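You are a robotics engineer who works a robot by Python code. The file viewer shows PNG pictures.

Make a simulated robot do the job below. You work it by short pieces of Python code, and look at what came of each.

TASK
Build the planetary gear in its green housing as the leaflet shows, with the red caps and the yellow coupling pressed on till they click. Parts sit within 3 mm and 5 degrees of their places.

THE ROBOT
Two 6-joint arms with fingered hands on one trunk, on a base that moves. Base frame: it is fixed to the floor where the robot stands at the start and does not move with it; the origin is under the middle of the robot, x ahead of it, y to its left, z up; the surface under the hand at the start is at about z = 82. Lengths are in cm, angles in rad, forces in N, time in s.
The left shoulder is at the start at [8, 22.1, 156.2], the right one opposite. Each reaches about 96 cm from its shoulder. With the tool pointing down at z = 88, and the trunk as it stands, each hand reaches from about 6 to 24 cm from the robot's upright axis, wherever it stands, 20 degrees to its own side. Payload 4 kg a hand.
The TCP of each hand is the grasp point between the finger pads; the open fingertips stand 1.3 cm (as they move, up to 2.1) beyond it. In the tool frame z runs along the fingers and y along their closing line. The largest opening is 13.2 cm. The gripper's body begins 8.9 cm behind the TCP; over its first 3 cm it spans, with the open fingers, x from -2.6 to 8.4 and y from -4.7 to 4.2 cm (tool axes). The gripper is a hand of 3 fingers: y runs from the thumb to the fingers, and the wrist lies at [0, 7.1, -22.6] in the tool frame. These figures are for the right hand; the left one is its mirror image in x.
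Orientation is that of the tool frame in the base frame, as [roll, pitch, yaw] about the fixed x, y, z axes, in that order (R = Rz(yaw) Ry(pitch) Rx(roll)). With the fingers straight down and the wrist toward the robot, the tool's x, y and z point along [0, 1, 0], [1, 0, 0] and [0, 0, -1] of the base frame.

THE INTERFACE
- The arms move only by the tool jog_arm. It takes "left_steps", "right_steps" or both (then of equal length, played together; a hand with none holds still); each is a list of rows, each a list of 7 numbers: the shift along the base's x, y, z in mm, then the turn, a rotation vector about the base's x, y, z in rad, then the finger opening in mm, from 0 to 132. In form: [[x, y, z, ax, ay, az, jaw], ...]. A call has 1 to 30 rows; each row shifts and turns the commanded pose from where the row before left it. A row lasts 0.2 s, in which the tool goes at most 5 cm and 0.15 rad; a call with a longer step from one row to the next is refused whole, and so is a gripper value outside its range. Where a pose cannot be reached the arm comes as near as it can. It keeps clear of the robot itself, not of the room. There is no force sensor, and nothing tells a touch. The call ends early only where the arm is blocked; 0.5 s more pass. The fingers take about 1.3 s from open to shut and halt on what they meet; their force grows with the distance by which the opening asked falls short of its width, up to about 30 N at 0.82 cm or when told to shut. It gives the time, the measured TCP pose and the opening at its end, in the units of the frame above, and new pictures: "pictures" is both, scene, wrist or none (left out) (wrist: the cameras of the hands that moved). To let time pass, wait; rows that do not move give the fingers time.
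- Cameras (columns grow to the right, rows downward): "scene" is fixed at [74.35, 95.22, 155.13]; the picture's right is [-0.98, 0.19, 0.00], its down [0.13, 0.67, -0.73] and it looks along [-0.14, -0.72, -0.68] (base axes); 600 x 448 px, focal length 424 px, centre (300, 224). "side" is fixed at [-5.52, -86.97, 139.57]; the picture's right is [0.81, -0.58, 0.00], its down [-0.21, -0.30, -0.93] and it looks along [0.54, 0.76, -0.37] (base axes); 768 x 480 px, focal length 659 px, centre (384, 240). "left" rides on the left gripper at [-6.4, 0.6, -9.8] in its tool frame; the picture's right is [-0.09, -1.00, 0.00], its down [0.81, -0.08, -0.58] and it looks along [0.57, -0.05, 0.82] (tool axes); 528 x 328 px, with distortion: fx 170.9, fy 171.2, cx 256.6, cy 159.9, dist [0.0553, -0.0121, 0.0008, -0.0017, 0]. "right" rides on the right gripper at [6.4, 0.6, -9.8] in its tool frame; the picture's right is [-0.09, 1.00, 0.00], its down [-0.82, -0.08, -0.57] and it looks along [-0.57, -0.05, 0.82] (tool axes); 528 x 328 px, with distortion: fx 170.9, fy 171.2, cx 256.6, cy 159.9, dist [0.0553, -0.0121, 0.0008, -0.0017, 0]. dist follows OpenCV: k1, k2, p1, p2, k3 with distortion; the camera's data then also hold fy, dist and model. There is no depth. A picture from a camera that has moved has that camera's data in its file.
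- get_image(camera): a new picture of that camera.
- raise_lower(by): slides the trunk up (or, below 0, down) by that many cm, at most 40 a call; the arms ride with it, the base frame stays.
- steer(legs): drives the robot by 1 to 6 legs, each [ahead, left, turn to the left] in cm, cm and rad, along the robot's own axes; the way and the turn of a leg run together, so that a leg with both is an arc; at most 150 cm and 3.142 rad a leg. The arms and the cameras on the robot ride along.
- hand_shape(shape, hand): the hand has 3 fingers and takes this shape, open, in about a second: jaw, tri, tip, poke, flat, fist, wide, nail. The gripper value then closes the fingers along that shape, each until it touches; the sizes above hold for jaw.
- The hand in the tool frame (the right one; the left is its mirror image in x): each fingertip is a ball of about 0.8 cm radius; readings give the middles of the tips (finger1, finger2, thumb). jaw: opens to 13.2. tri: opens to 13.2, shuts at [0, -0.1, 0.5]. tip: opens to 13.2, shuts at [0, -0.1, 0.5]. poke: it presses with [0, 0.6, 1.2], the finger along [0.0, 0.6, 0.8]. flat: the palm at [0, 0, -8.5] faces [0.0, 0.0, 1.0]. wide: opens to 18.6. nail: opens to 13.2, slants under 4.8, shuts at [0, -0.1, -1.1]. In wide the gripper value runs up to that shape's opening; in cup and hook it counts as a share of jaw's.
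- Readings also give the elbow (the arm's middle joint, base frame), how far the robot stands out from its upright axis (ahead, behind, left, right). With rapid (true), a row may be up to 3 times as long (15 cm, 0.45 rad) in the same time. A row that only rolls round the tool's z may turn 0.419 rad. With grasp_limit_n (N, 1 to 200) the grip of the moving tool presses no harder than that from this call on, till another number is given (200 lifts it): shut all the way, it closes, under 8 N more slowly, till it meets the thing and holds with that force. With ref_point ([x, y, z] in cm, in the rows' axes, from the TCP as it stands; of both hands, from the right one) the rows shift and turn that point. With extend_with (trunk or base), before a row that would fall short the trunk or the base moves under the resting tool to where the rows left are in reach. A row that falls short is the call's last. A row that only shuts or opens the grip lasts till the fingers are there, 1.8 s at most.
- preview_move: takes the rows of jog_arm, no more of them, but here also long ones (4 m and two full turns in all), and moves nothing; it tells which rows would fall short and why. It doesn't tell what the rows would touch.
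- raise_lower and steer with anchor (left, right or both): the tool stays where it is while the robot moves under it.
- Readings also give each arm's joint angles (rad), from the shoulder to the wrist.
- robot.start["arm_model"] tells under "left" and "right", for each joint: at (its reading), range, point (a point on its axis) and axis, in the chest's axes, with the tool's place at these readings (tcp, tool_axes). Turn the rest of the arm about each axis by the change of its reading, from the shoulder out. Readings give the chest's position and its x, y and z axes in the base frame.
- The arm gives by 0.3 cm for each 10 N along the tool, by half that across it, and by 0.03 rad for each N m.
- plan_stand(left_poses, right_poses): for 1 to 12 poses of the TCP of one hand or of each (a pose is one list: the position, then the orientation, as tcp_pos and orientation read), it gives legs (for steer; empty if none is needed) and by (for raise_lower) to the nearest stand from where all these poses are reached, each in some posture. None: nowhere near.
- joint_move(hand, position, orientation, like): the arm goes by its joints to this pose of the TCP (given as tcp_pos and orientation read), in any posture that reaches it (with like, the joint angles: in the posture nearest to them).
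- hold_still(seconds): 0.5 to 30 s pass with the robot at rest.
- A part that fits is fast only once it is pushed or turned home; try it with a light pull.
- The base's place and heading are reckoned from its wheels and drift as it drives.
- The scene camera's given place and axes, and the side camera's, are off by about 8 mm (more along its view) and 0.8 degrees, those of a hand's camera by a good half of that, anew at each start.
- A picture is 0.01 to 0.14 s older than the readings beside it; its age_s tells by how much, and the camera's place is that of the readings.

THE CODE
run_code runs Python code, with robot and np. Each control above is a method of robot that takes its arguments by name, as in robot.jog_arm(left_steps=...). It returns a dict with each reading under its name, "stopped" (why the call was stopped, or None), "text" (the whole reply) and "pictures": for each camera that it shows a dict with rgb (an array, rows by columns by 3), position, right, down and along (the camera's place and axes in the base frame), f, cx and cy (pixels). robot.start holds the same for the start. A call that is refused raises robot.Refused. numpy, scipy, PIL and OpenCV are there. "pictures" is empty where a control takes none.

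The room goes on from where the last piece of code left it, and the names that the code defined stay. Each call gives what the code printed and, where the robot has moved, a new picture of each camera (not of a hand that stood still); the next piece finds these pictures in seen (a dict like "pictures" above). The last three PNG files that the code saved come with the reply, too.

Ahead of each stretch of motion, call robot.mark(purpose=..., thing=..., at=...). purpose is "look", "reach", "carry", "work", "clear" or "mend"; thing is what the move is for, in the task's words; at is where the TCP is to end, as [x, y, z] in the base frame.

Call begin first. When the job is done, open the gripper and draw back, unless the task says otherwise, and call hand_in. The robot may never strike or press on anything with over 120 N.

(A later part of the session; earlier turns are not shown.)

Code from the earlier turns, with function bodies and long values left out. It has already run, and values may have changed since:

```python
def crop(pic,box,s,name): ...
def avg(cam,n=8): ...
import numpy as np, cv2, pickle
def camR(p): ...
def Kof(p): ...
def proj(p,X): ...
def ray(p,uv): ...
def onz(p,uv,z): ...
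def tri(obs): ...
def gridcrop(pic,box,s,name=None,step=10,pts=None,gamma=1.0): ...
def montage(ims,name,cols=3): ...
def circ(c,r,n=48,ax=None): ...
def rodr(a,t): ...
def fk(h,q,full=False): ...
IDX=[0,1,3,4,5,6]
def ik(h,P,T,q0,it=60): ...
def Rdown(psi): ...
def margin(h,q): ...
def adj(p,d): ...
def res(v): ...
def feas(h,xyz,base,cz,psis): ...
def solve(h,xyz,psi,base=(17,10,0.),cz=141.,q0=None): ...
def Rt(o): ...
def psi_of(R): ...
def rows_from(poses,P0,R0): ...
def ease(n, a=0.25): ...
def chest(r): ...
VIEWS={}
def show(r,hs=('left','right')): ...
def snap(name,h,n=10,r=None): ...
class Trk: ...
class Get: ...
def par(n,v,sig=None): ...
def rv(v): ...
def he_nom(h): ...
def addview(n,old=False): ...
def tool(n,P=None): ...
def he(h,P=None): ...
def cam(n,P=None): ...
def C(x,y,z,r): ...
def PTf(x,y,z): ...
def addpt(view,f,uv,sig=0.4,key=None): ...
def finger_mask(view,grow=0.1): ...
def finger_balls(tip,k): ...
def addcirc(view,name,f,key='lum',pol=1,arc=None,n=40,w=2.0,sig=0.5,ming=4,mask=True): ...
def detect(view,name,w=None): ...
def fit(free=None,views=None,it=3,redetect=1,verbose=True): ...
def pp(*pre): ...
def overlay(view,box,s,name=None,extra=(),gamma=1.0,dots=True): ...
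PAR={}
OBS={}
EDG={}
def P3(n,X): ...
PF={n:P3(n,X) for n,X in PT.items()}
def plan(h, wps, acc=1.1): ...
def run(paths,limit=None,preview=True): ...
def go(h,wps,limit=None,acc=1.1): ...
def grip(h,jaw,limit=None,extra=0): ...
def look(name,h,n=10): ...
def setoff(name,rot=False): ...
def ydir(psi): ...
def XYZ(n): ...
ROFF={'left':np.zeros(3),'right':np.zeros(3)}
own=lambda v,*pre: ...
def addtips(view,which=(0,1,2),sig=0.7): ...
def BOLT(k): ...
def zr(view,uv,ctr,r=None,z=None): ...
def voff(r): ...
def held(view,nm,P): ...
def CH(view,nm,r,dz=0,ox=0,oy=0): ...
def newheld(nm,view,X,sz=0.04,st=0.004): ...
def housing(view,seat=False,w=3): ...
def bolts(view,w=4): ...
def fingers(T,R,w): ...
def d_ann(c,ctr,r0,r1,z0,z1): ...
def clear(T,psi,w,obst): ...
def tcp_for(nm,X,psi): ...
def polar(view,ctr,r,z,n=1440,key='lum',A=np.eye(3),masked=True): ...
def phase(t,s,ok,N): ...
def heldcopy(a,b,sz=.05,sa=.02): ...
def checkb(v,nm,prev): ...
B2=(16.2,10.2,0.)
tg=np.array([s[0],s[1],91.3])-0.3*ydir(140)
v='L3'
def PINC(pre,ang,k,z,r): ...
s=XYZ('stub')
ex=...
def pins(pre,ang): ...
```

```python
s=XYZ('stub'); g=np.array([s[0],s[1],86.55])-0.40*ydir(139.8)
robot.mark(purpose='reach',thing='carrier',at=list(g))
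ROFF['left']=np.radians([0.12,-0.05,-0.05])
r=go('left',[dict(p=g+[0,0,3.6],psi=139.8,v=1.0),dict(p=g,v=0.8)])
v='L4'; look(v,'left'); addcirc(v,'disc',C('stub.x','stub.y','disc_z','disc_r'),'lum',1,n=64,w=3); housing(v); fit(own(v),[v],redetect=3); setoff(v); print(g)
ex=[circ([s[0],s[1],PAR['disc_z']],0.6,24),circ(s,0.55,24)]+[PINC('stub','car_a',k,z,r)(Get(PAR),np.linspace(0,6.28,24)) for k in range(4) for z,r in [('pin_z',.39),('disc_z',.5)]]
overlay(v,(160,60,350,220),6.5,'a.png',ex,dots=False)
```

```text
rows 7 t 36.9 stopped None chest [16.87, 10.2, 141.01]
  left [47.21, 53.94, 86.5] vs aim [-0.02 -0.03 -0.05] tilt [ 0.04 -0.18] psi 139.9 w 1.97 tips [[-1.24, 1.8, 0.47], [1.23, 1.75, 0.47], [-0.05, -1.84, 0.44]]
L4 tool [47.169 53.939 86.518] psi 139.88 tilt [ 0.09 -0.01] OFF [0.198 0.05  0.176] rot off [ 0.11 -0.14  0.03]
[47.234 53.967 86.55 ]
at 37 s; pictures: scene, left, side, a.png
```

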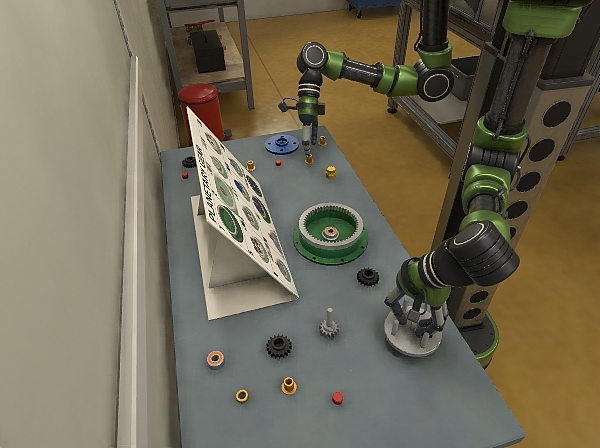

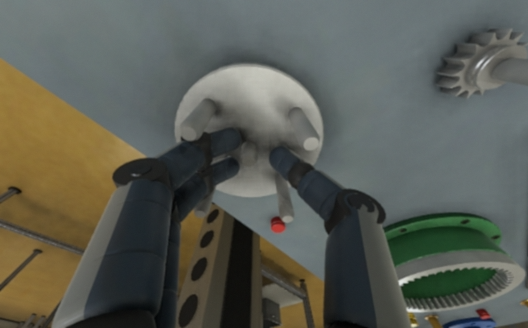

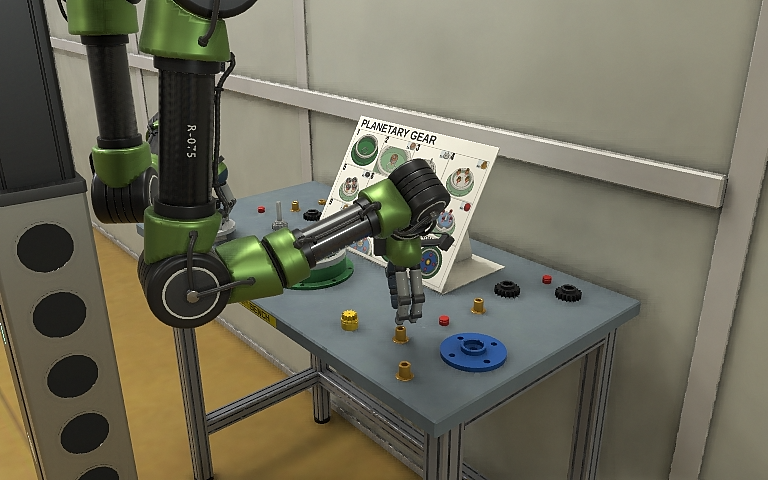

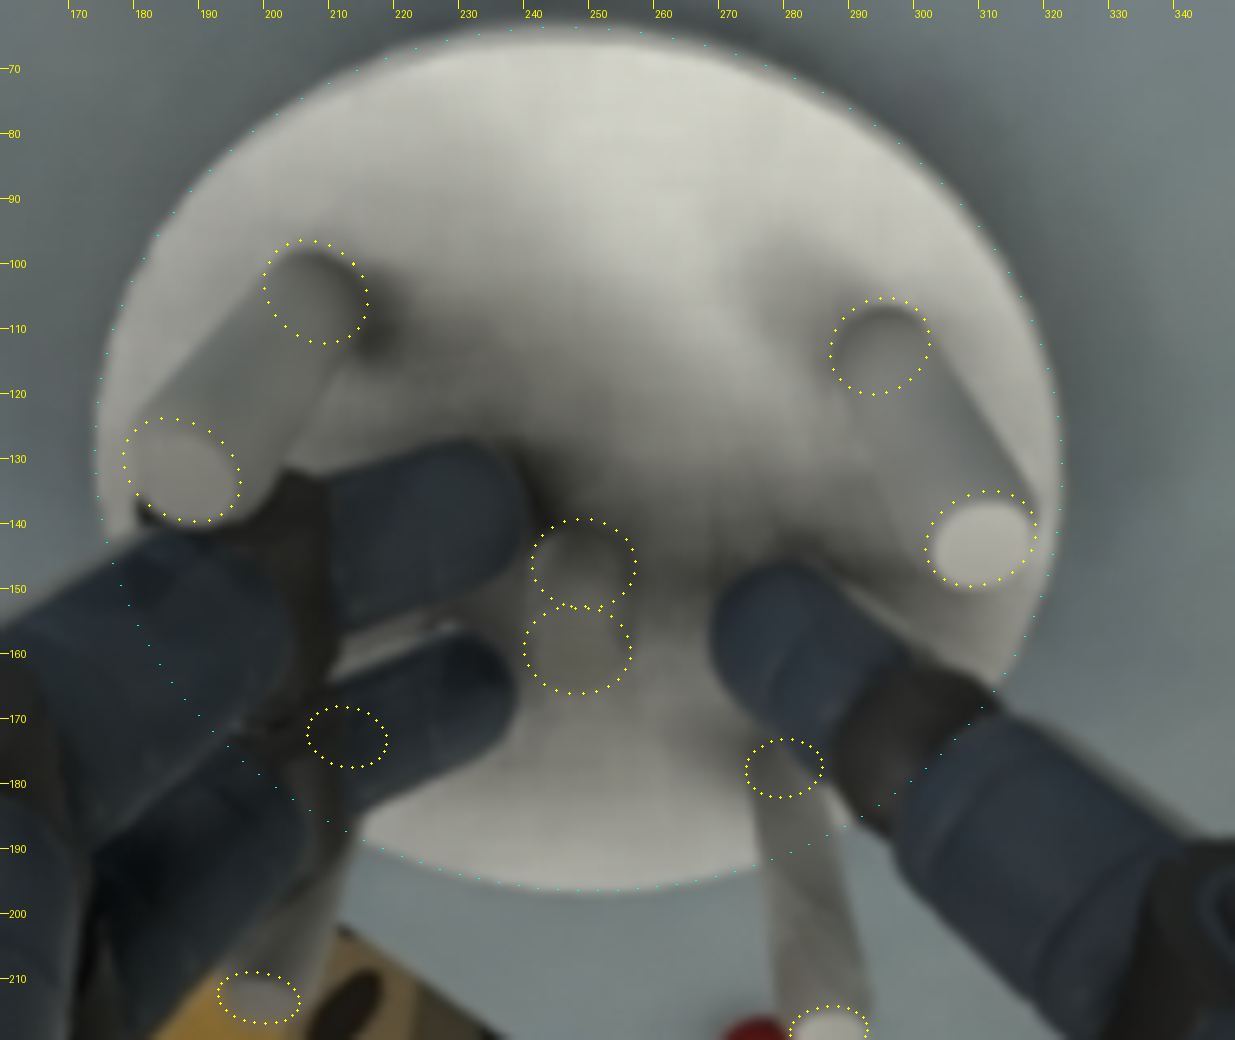

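```python
r=grip('left',0,limit=7.5)
v='L5'; look(v,'left')
montage([gridcrop(VIEWS[n],(170,60,340,225),4,gamma=.8) for n in ['L4','L5']],'a.png',2)
```

```text
rows 1 t 38.4 stopped None chest [16.87, 10.17, 141.0]
  left [47.27, 53.82, 86.58] vs aim [ 0.1  -0.12  0.06] tilt [ 0.2  -0.17] psi 139.9 w 0.04 tips [[-1.21, 1.09, 0.49], [1.19, 0.84, 0.53], [-0.03, -0.76, 0.38]]
at 38 s; pictures: scene, left, side, a.png
```

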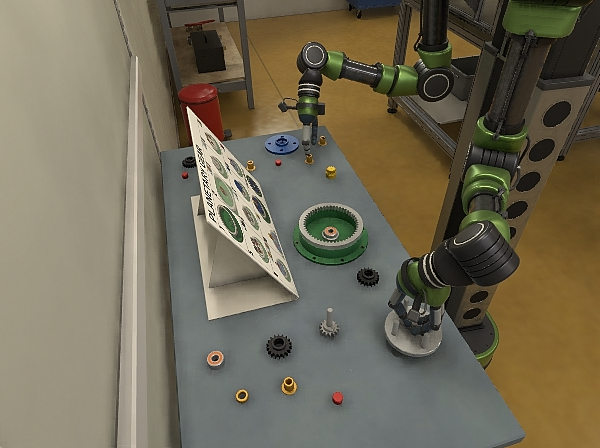

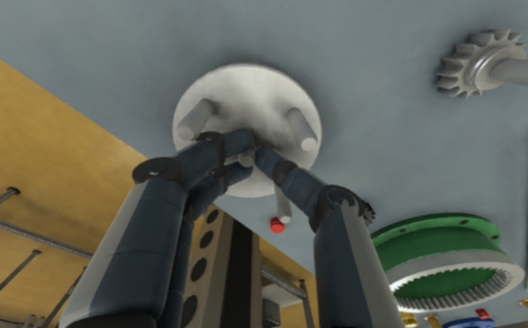

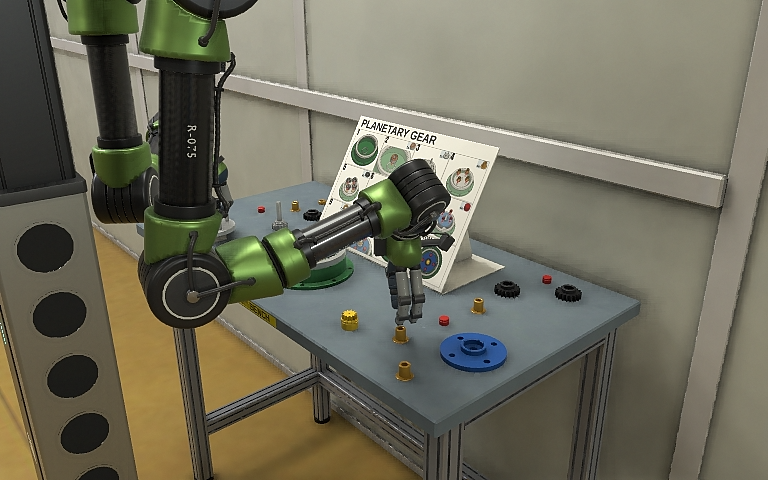

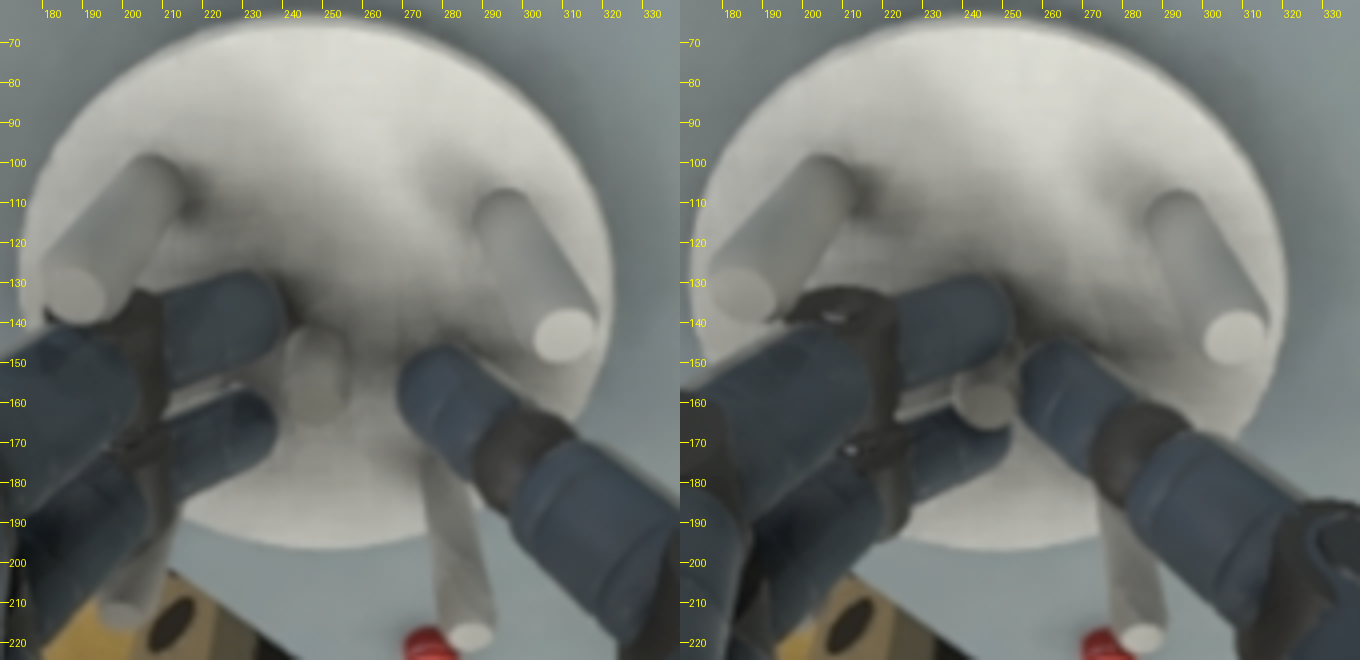

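```python
v='L5'; housing(v)
sun_c=lambda v:None
par('dcx',PAR['stub.x'],0.05); par('dcy',PAR['stub.y'],0.05)
addcirc(v,'disc',C('dcx','dcy','disc_z','disc_r'),'lum',1,n=64,w=3); addpt(v,PF['capC'],(277.6,226.5),1.0)
fit(own(v,'dc'),[v],redetect=3); setoff(v); pp('dc')
newheld('hc',v,[PAR['dcx'],PAR['dcy'],PAR['disc_z']]); pp('hc')
robot.mark(purpose='carry',thing='carrier',at=[55.9,23.6,86.7])
r=go('left',[dict(d=[0,0,1.0],v=0.6)])
v='L6'; look(v,'left'); housing(v)
montage([gridcrop(VIEWS[n],(170,60,340,225),4,gamma=.8) for n in ['L5','L6']],'a.png',2)
```

```text
L5 tool [47.235 53.865 86.489] psi 139.92 tilt [0.21 0.01] OFF [ 0.264 -0.024  0.147] rot off [ 0.13 -0.26  0.07]
dcx=46.884(0.032)  dcy=54.219(0.033)
hc.x=-0.041(-1.000)  hc.y=0.501(-1.000)  hc.z=1.539(-1.000)  hc.a=-0.003(-1.000)  hc.b=0.002(-1.000)
rows 2 t 39.3 stopped None chest [16.73, 10.33, 141.15]
  left [47.16, 53.97, 87.32] vs aim [-0.07  0.1  -0.17] tilt [ 0.04 -0.18] psi 140.1 w 0.03 tips [[-1.21, 1.09, 0.49], [1.23, 0.7, 0.43], [0.05, -0.63, 0.36]]
at 39 s; pictures: scene, left, side, a.png
```

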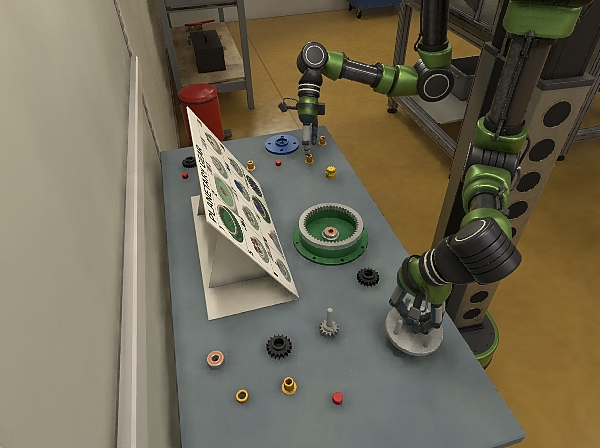

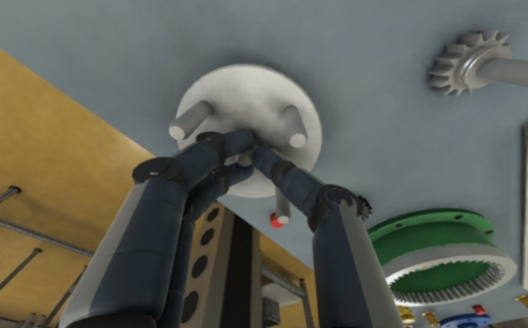

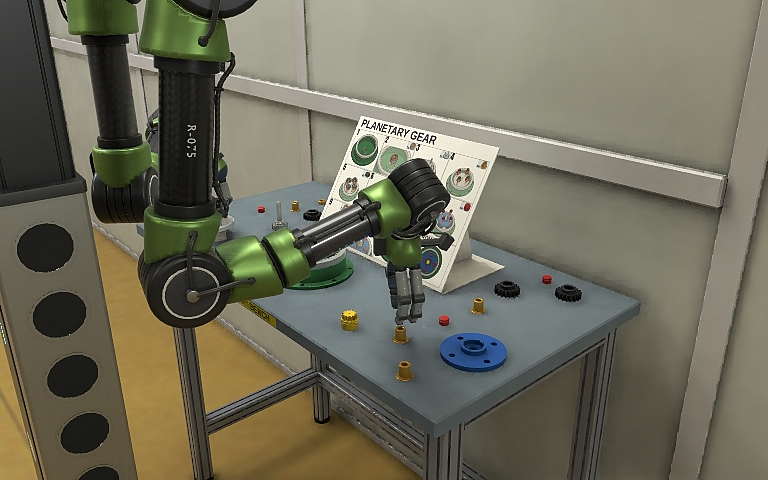

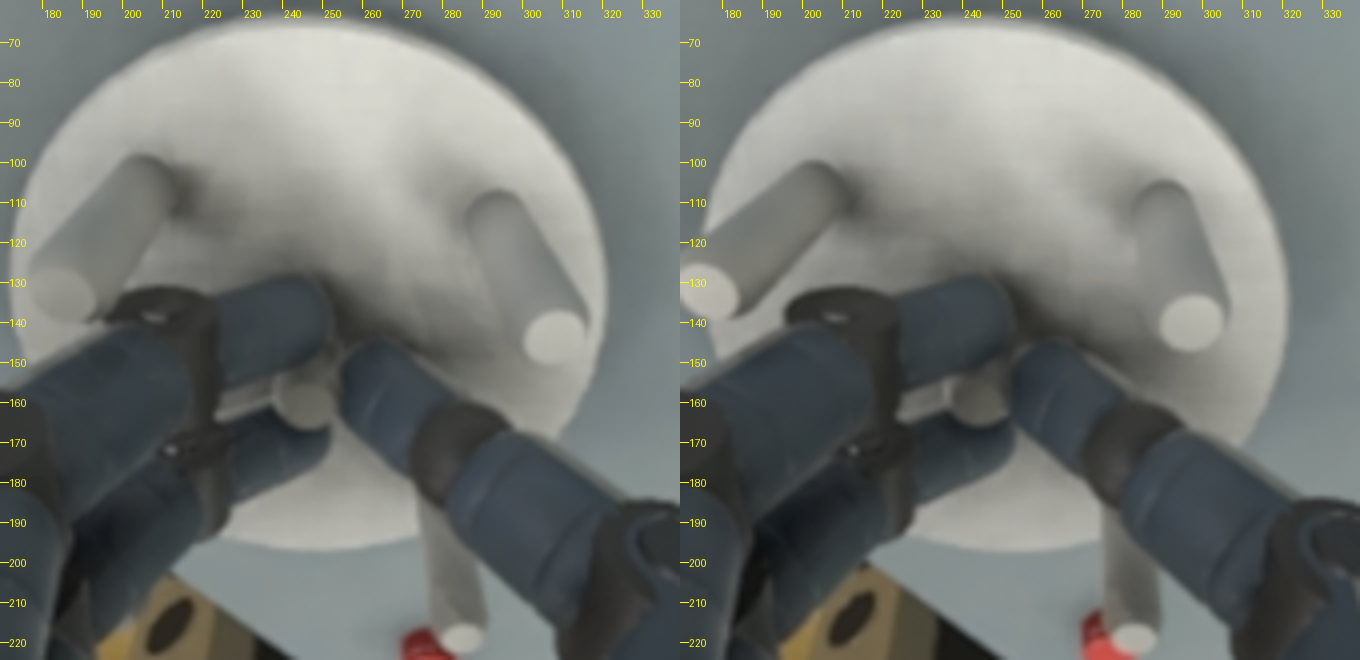

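```python
def HPIN(view,nm,k,dz,r):
    def f(P,t):
        c,A=held(view,nm,P); a=P[nm+'.w']+k*np.pi/2
        return c+np.c_[P['pin_R']*np.cos(a)+P[r]*np.cos(t),P['pin_R']*np.sin(a)+P[r]*np.sin(t),P[dz]+0*t]@A.T
    return f
par('pin_h',PAR['pin_z']-PAR['disc_z']); par('pin_rt',0.36)
def fitcar(v,nm,prev,pts):
    heldcopy(prev,nm,0.15,0.2); par(nm+'.w',PAR[prev+'.w'])
    for k,uv in pts.items(): addpt(v,(lambda k:lambda P:HPIN(v,nm,k,'pin_h',0.)(P,np.zeros(1))[0])(k),uv,0.3,key=(v,'hp%d'%k)); OBS[(v,'hp%d'%k)]['c']=30
    addcirc(v,'disc',CH(v,nm,'disc_r'),'lum',1,n=64,w=4)
    fit(own(v,nm+'.'),[v],redetect=4,verbose=1); c,A=held(v,nm,Get(PAR)); pp(nm+'.')
    a=A@[np.cos(PAR[nm+'.w']),np.sin(PAR[nm+'.w']),0]
    print('centre',c,'axis tilt deg',np.degrees(A[:2,2]).round(2),'pin angle %.2f'%np.degrees(np.arctan2(a[1],a[0]))); return c,A
c,A=held('L5','hc',Get(PAR)); a=A.T@[np.cos(PAR['car_a']),np.sin(PAR['car_a']),0]; par('hc.w',np.arctan2(a[1],a[0]))
print([proj(cam('L5'),HPIN('L5','hc',k,'pin_h',0.)(Get(PAR),np.zeros(1)))[0] for k in range(4)])
fitcar('L5','hc5','hc',{0:(308.3,143.7),1:(185.3,132.7),3:(285,218.7)})
fitcar('L6','hc6','hc',{0:(297,140),1:(175.7,132),3:(282.5,218.7)}); setoff('L6')
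overlay('L6',(160,55,350,230),6,'a.png')
S4={c:avg(c,4) for c in ['side','scene']}
gridcrop(S4['scene'],(375,280,455,370),10,'b.png')
```

```text
[array([307.791, 142.916]), array([184.576, 132.362]), array([197.142, 213.639]), array([285.156, 218.582])]
hc5.x=-0.034(0.007)  hc5.y=0.497(0.006)  hc5.z=1.533(0.012)  hc5.a=-0.006(0.002)  hc5.b=0.000(0.002)  hc5.w=2.348(0.003)
centre [46.85  54.21  84.954] axis tilt deg [ 0.07 -0.2 ] pin angle 4.52
hc6.x=-0.002(0.007)  hc6.y=0.551(0.007)  hc6.z=1.621(0.012)  hc6.a=0.080(0.002)  hc6.b=0.008(0.002)  hc6.w=2.419(0.003)
centre [46.754 54.325 85.622] axis tilt deg [-3.31  3.33] pin angle 8.70
L6 tool [47.173 53.969 87.243] psi 140.02 tilt [ 0.09 -0.01] OFF [ 0.201  0.08  -0.099] rot off [ 0.11 -0.14  0.17]
at 39 s; pictures: a.png, b.png
```

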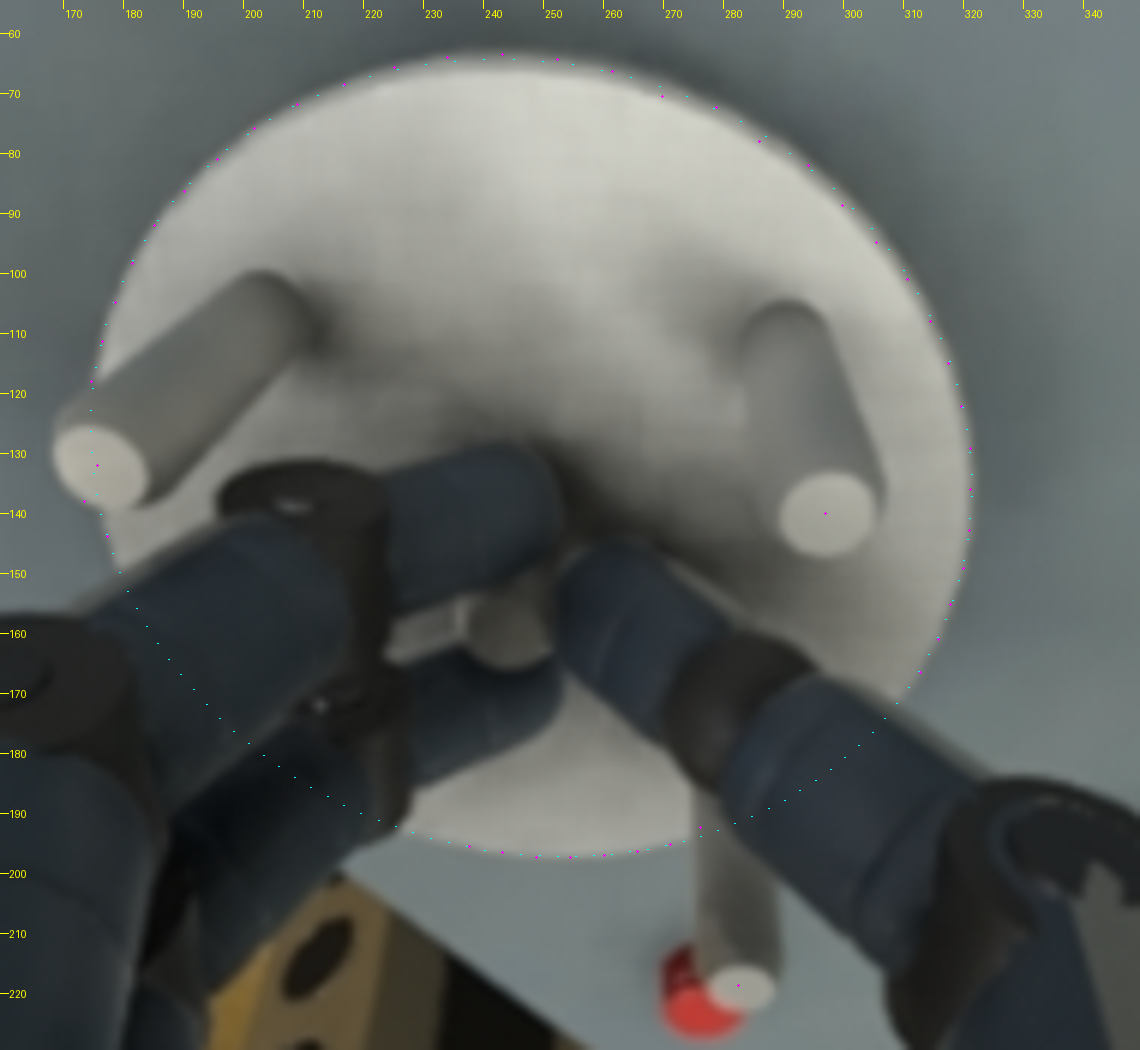

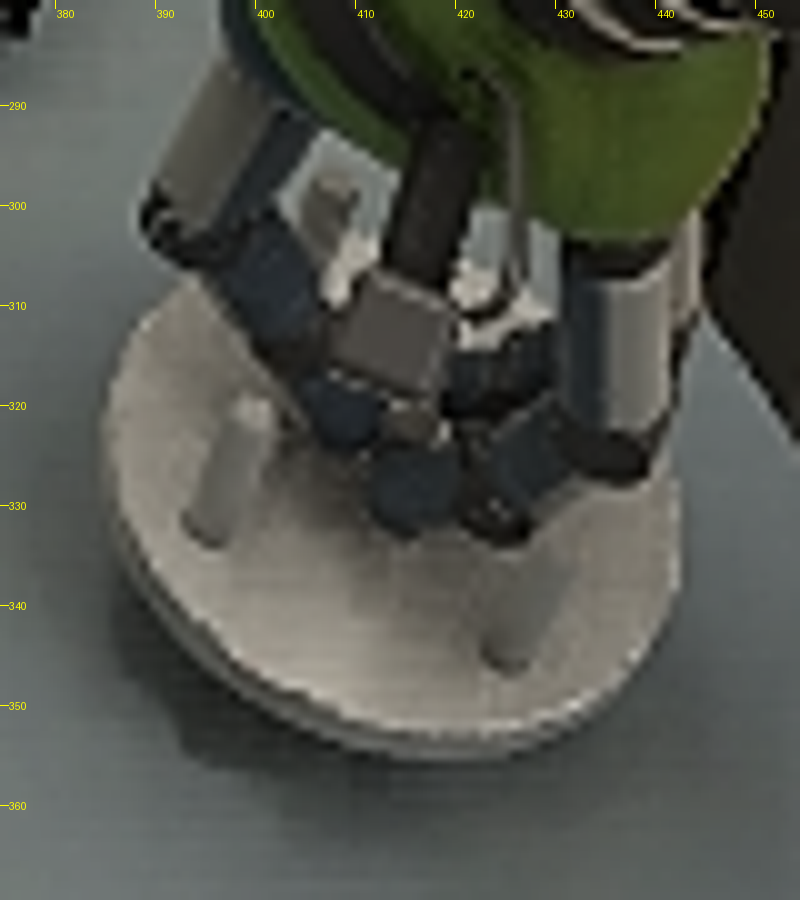

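```python
def aim(view,nm,X,yaw=0.,level=1.0):
    # commanded pose that puts held part nm (as seen in view) at X, level, turned by yaw (deg)
    p=VIEWS[view]; c,A=held(view,nm,Get(PAR)); T,R=tool(view); z=A[:,2]; ax=np.cross(z,[0,0,1.]); s=np.linalg.norm(ax)
    D=rv([0,0,np.radians(yaw)])@rv(ax/max(s,1e-9)*np.arcsin(s)*level)
    return dict(p=np.array(X)+D@(T-c),R=D@p['cmd'][1])
c,A=held('L6','hc6',Get(PAR))
w1=aim('L6','hc6',c+[0.03,-0.03,0.9]); w2=aim('L6','hc6',c+[0.03,-0.03,3.2])
r=go('left',[dict(w1,v=1.2),dict(w2,v=0.9)])
v='L7'; look(v,'left'); housing(v)
montage([gridcrop(VIEWS[n],(160,60,340,230),4,gamma=.8) for n in ['L6','L7']],'a.png',2)
```

```text
rows 6 t 41.0 stopped None chest [16.75, 10.33, 141.15]
  left [47.47, 54.07, 90.59] vs aim [0.17 0.22 0.2 ] tilt [-3.25  3.03] psi 140.0 w 0.03 tips [[-1.21, 1.09, 0.49], [1.23, 0.7, 0.43], [0.05, -0.63, 0.36]]
at 41 s; pictures: scene, left, side, a.png
```

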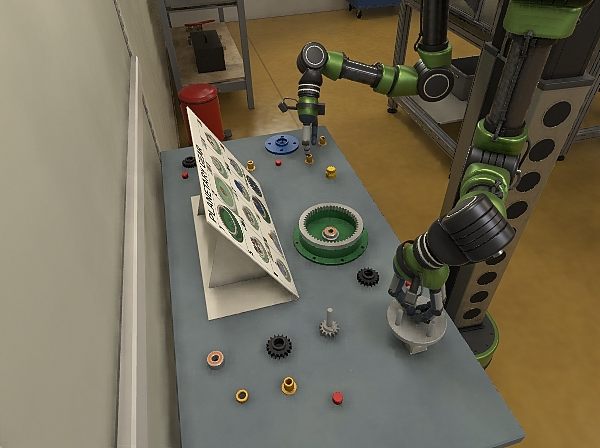

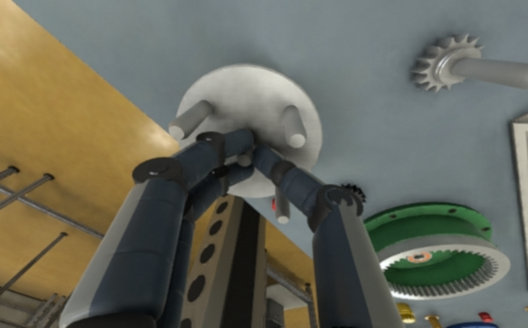

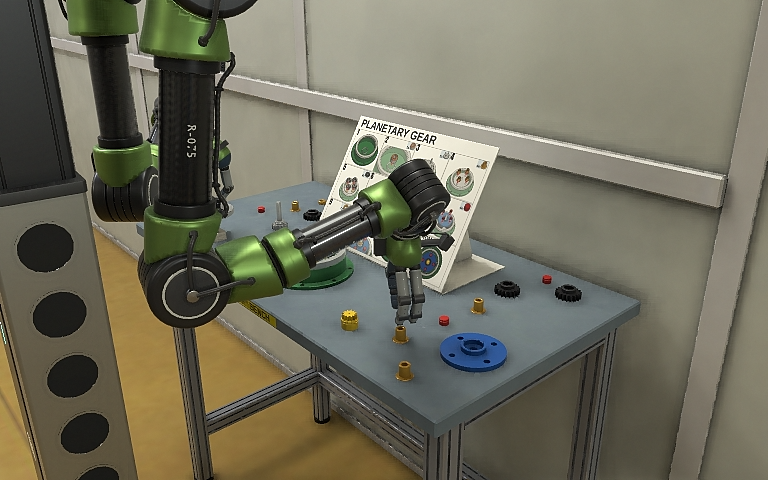

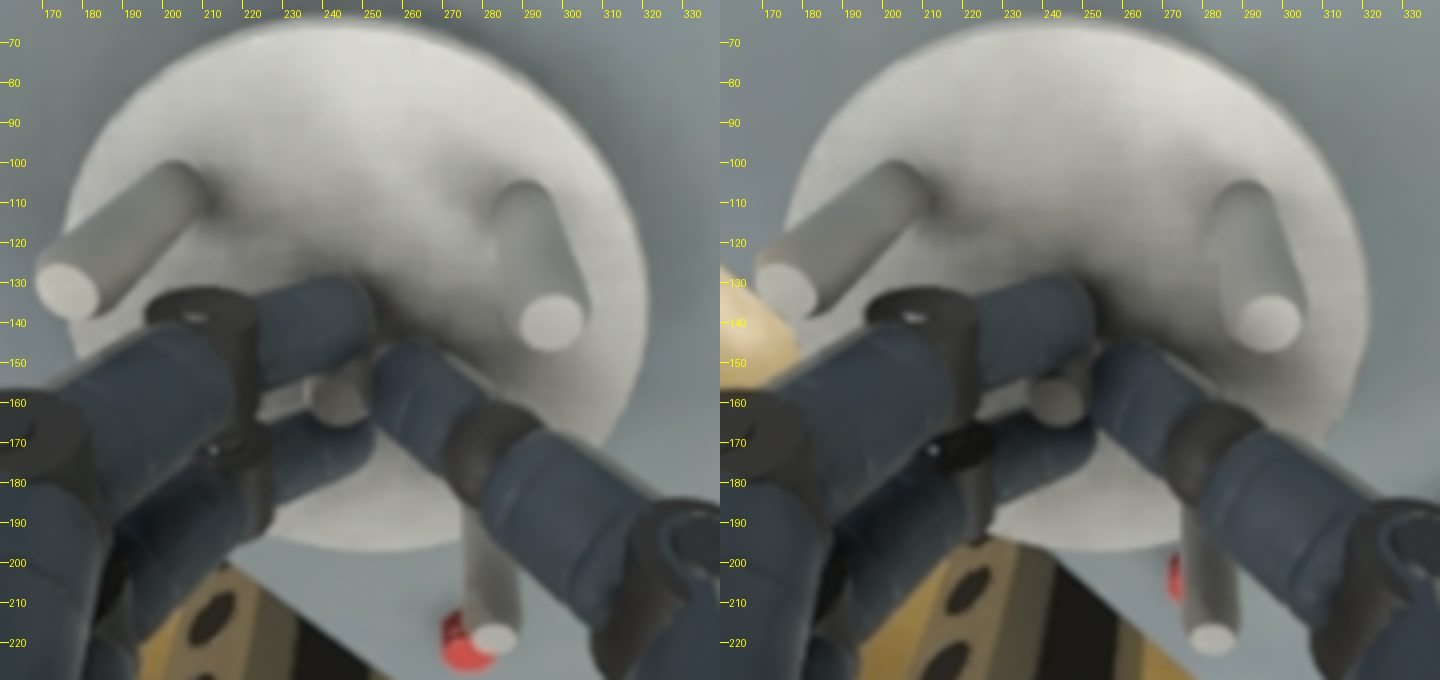

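```python
c,A=fitcar('L7','hc7','hc6',{0:(296.5,140),1:(175.5,132),3:(282.5,218.7)}); setoff('L7')
H=XYZ('seat')
w1=aim('L7','hc7',[c[0]+0.8,c[1]-2.5,91.3],-0.5); w2=aim('L7','hc7',[H[0],H[1],91.5],-3.7); w3=aim('L7','hc7',[H[0],H[1],88.0],-3.7)
robot.mark(purpose='carry',thing='carrier',at=list(w3['p']))
r=go('left',[dict(w1,v=1.5,r=2.5),dict(w2,v=3.0,r=2.0),dict(w3,v=1.2)],acc=0.7)
v='L8'; look(v,'left'); housing(v); look('R12','right')
montage([gridcrop(VIEWS[v],(130,30,370,250),3.5,gamma=.8),gridcrop(VIEWS['R12'],(0,150,150,328),4.3)],'a.png',2)
```

```text
('L7', 'disc') 37 med 0.26 mean 0.01
hc7.x=0.019(0.008)  hc7.y=0.552(0.008)  hc7.z=1.635(0.013)  hc7.a=0.084(0.003)  hc7.b=0.010(0.002)  hc7.w=2.422(0.003)
centre [46.866 54.439 88.888] axis tilt deg [-0.06  0.33] pin angle 8.70
L7 tool [47.392 54.008 90.475] psi 139.96 tilt [-3.23  3.17] OFF [ 0.298  0.242 -0.016] rot off [-0.04 -0.13  0.09]
rows 18 t 45.0 stopped None chest [16.93, 10.2, 141.05]
  left [56.12, 23.32, 89.69] vs aim [ 0.07 -0.1   0.11] tilt [-2.96  3.66] psi 136.0 w 0.03 tips [[-1.21, 1.09, 0.49], [1.23, 0.7, 0.43], [0.05, -0.63, 0.36]]
at 45 s; pictures: scene, left, side, a.png
```

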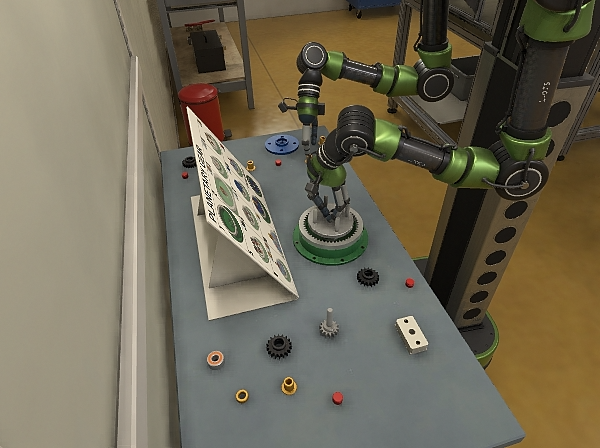

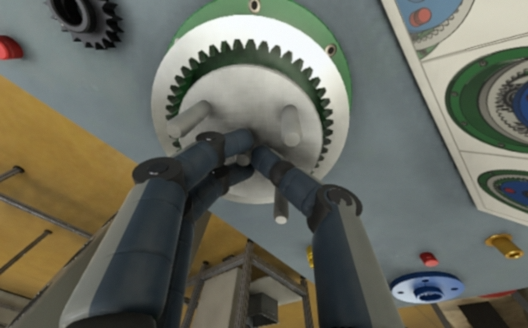

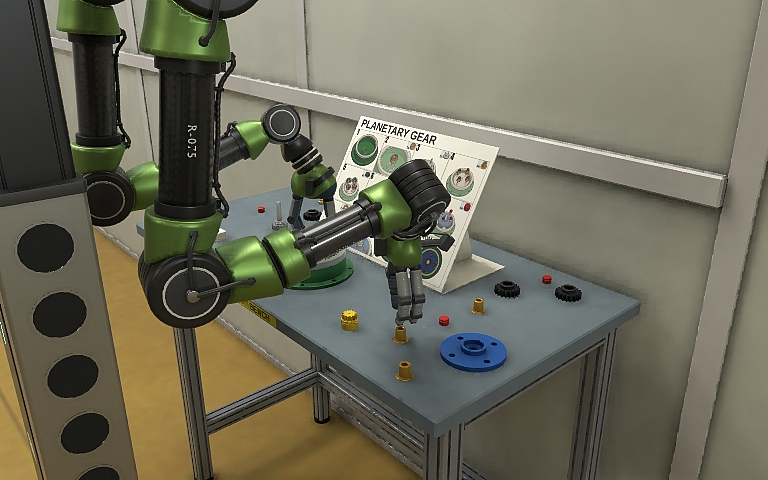

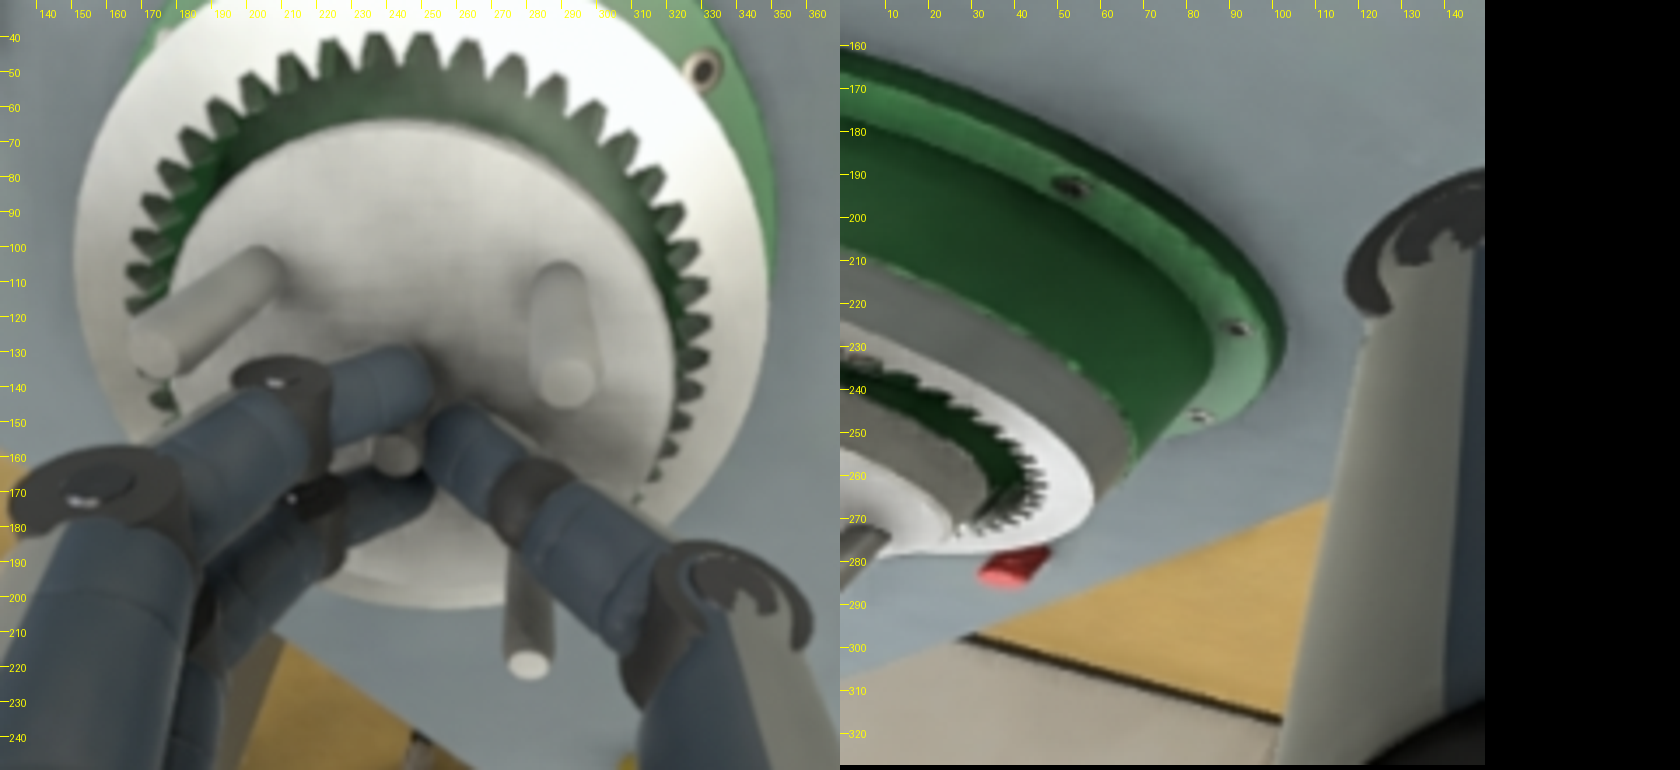

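```python
v='L8'; fit(own(v),[v],redetect=2); bolts(v); fit(own(v),[v],redetect=2)
c,A=fitcar(v,'hc8','hc7',{0:(291.7,139),1:(173.3,131.3),3:(280.7,219.4)}); setoff(v); H=XYZ('seat'); print(c-H)
overlay(v,(140,0,360,235),5,'a.png')
S5={c:avg(c,4) for c in ['scene']}
gridcrop(S5['scene'],(385,305,440,365),12,'b.png')
cs=cam('scene'); print([onz(cs,uv,84.1)[0] for uv in [(395,319),(413,315),(409.5,349),(428.5,345.5)]])
```

```text
hc8.x=-0.011(0.007)  hc8.y=0.540(0.007)  hc8.z=1.665(0.015)  hc8.a=0.127(0.002)  hc8.b=0.004(0.003)  hc8.w=2.441(0.003)
centre [55.642 23.815 88.069] axis tilt deg [-2.05  1.55] pin angle 5.94
L8 tool [56.109 23.327 89.684] psi 136.09 tilt [-3.    3.66] OFF [0.356 0.152 0.084] rot off [-0.1  -0.18 -0.1 ]
[ 0.088 -0.074  4.731]
[array([49.012, 51.022, 84.1  ]), array([45.184, 50.833, 84.1  ]), array([48.693, 57.855, 84.1  ]), array([44.949, 57.861, 84.1  ])]
at 45 s; pictures: a.png, b.png
```

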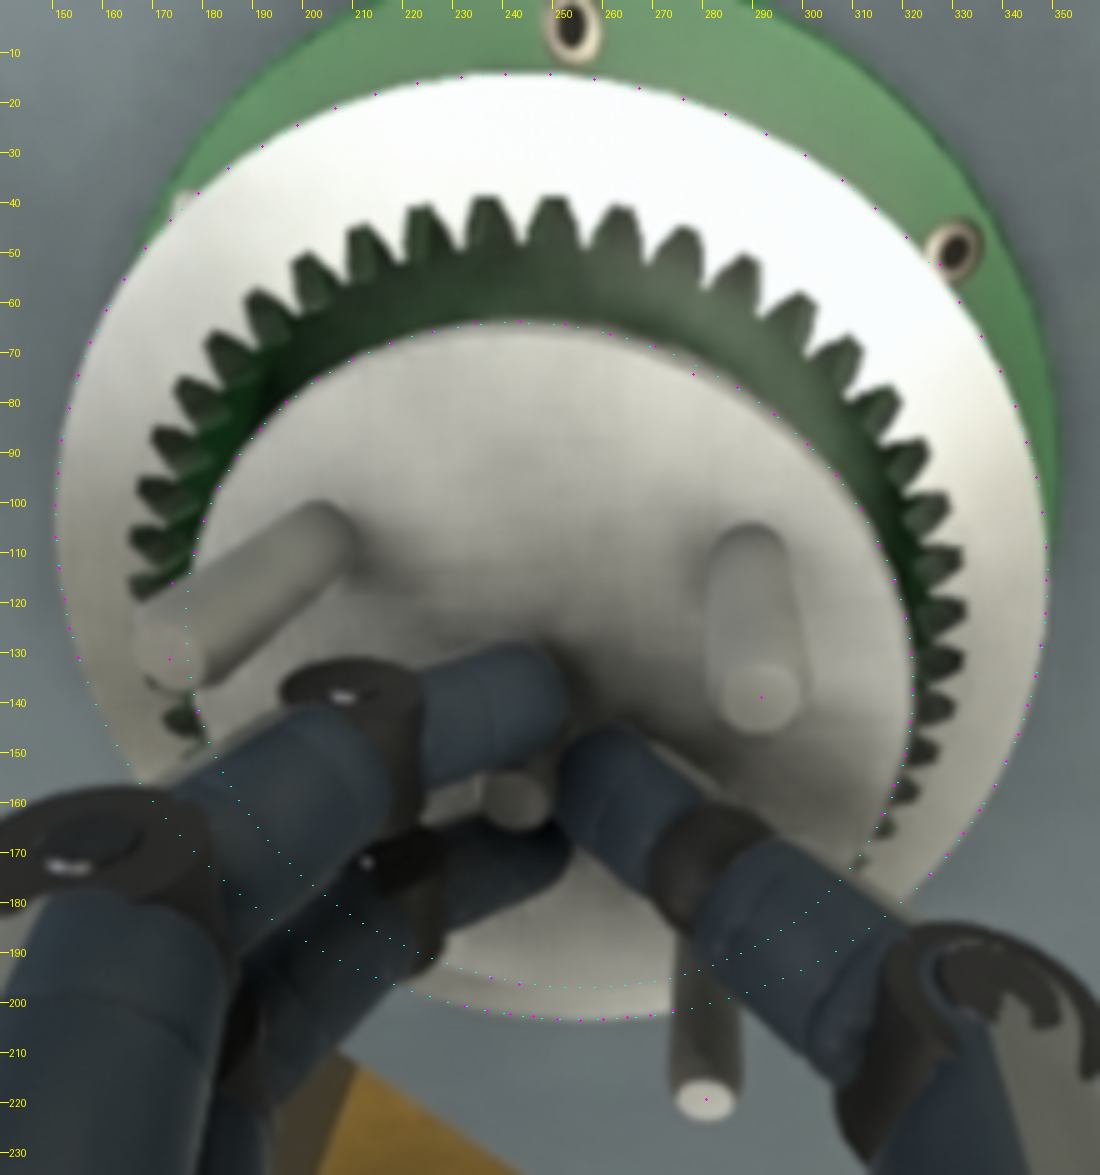

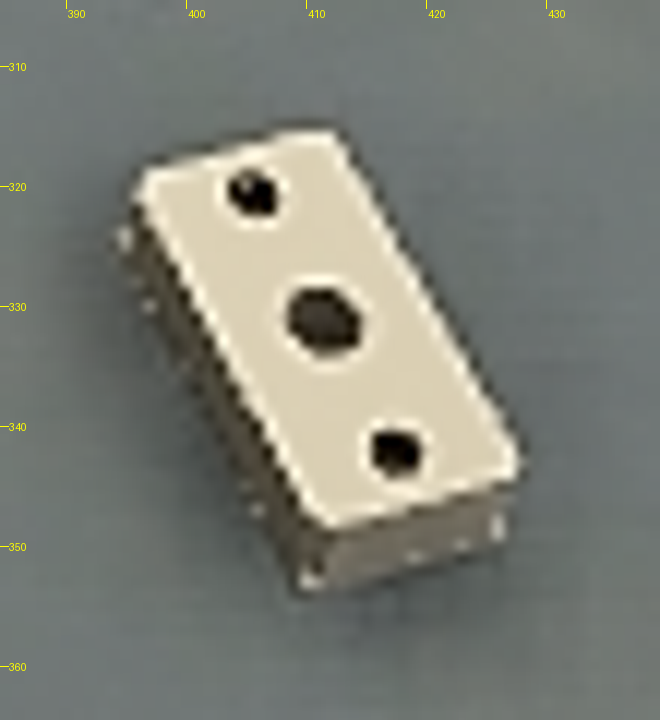

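```python
w1=aim('L8','hc8',[H[0],H[1],87.6],-1.0,1.15); w2=aim('L8','hc8',[H[0],H[1],87.05],-1.0,1.15)
r=go('left',[dict(w1,v=1.0),dict(w2,v=0.5)])
def autopins(v,nm,ks):
    # refine bright pin tops by edge circles
    for k in ks: addcirc(v,'pt%d'%k,HPIN(v,nm,k,'pin_h','pin_rt'),'lum',1,n=16,w=2,ming=2.0,mask=False,sig=0.4)
v='L9'; look(v,'left'); housing(v); fit(own(v),[v],redetect=2); bolts(v); fit(own(v),[v],redetect=2)
montage([gridcrop(VIEWS[n],(160,60,340,230),4,gamma=1.3) for n in ['L8','L9']],'a.png',2)
```

```text
rows 4 t 46.3 stopped None chest [16.93, 10.2, 141.05]
  left [56.1, 23.4, 88.61] vs aim [ 0.02  0.06 -0.02] tilt [-5.18  5.61] psi 135.3 w 0.03 tips [[-1.21, 1.09, 0.49], [1.17, 0.6, 0.35], [0.04, -0.49, 0.3]]
at 46 s; pictures: scene, left, side, a.png
```

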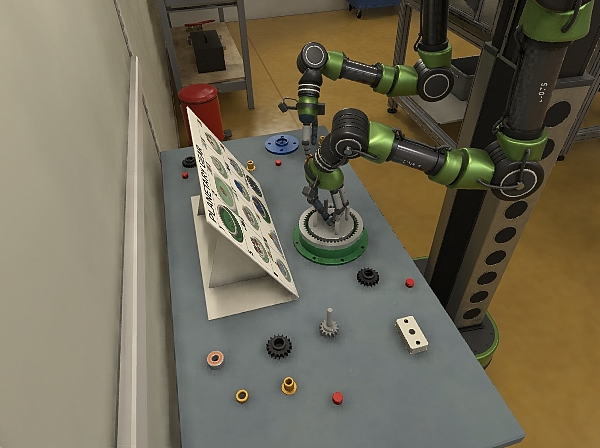

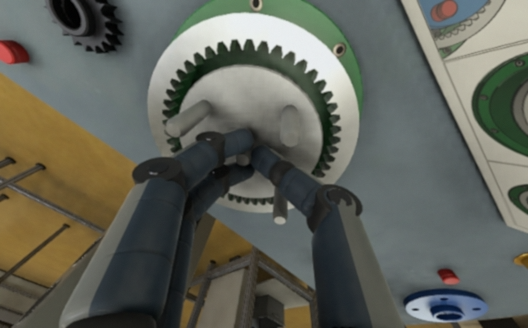

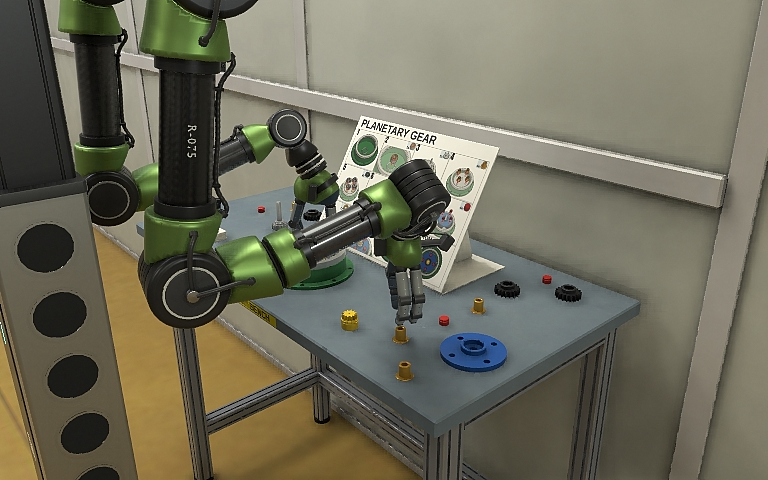

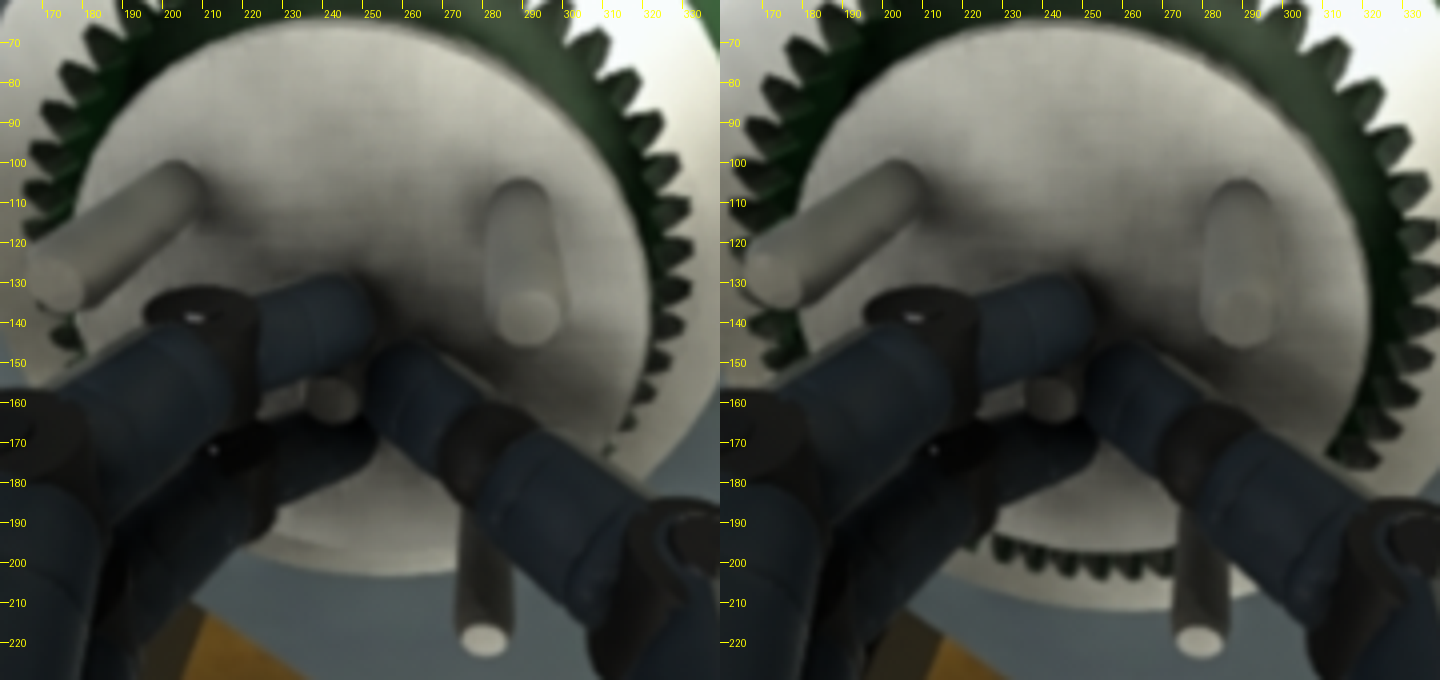

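```python
c,A=fitcar('L9','hc9','hc8',{0:(289.8,138.7),1:(172.6,131.2),3:(279.4,219.6)}); setoff('L9'); print(c-H,'shaft tip',c-2.4*A[:,2]-H)
overlay('L9',(140,0,360,235),5,'a.png')
```

```text
('L9', 'hp3') [2.  0.2]
hc9.x=0.014(0.007)  hc9.y=0.543(0.007)  hc9.z=1.675(0.013)  hc9.a=0.144(0.002)  hc9.b=0.009(0.002)  hc9.w=2.447(0.003)
centre [55.548 23.896 87.016] axis tilt deg [-0.35  0.55] pin angle 5.50
L9 tool [56.091 23.363 88.604] psi 135.33 tilt [-5.16  5.6 ] OFF [0.369 0.174 0.059] rot off [-0.02 -0.29  0.15]
[-0.006  0.006  3.678] shaft tip [ 0.008 -0.017  1.278]
at 46 s; pictures: a.png
```

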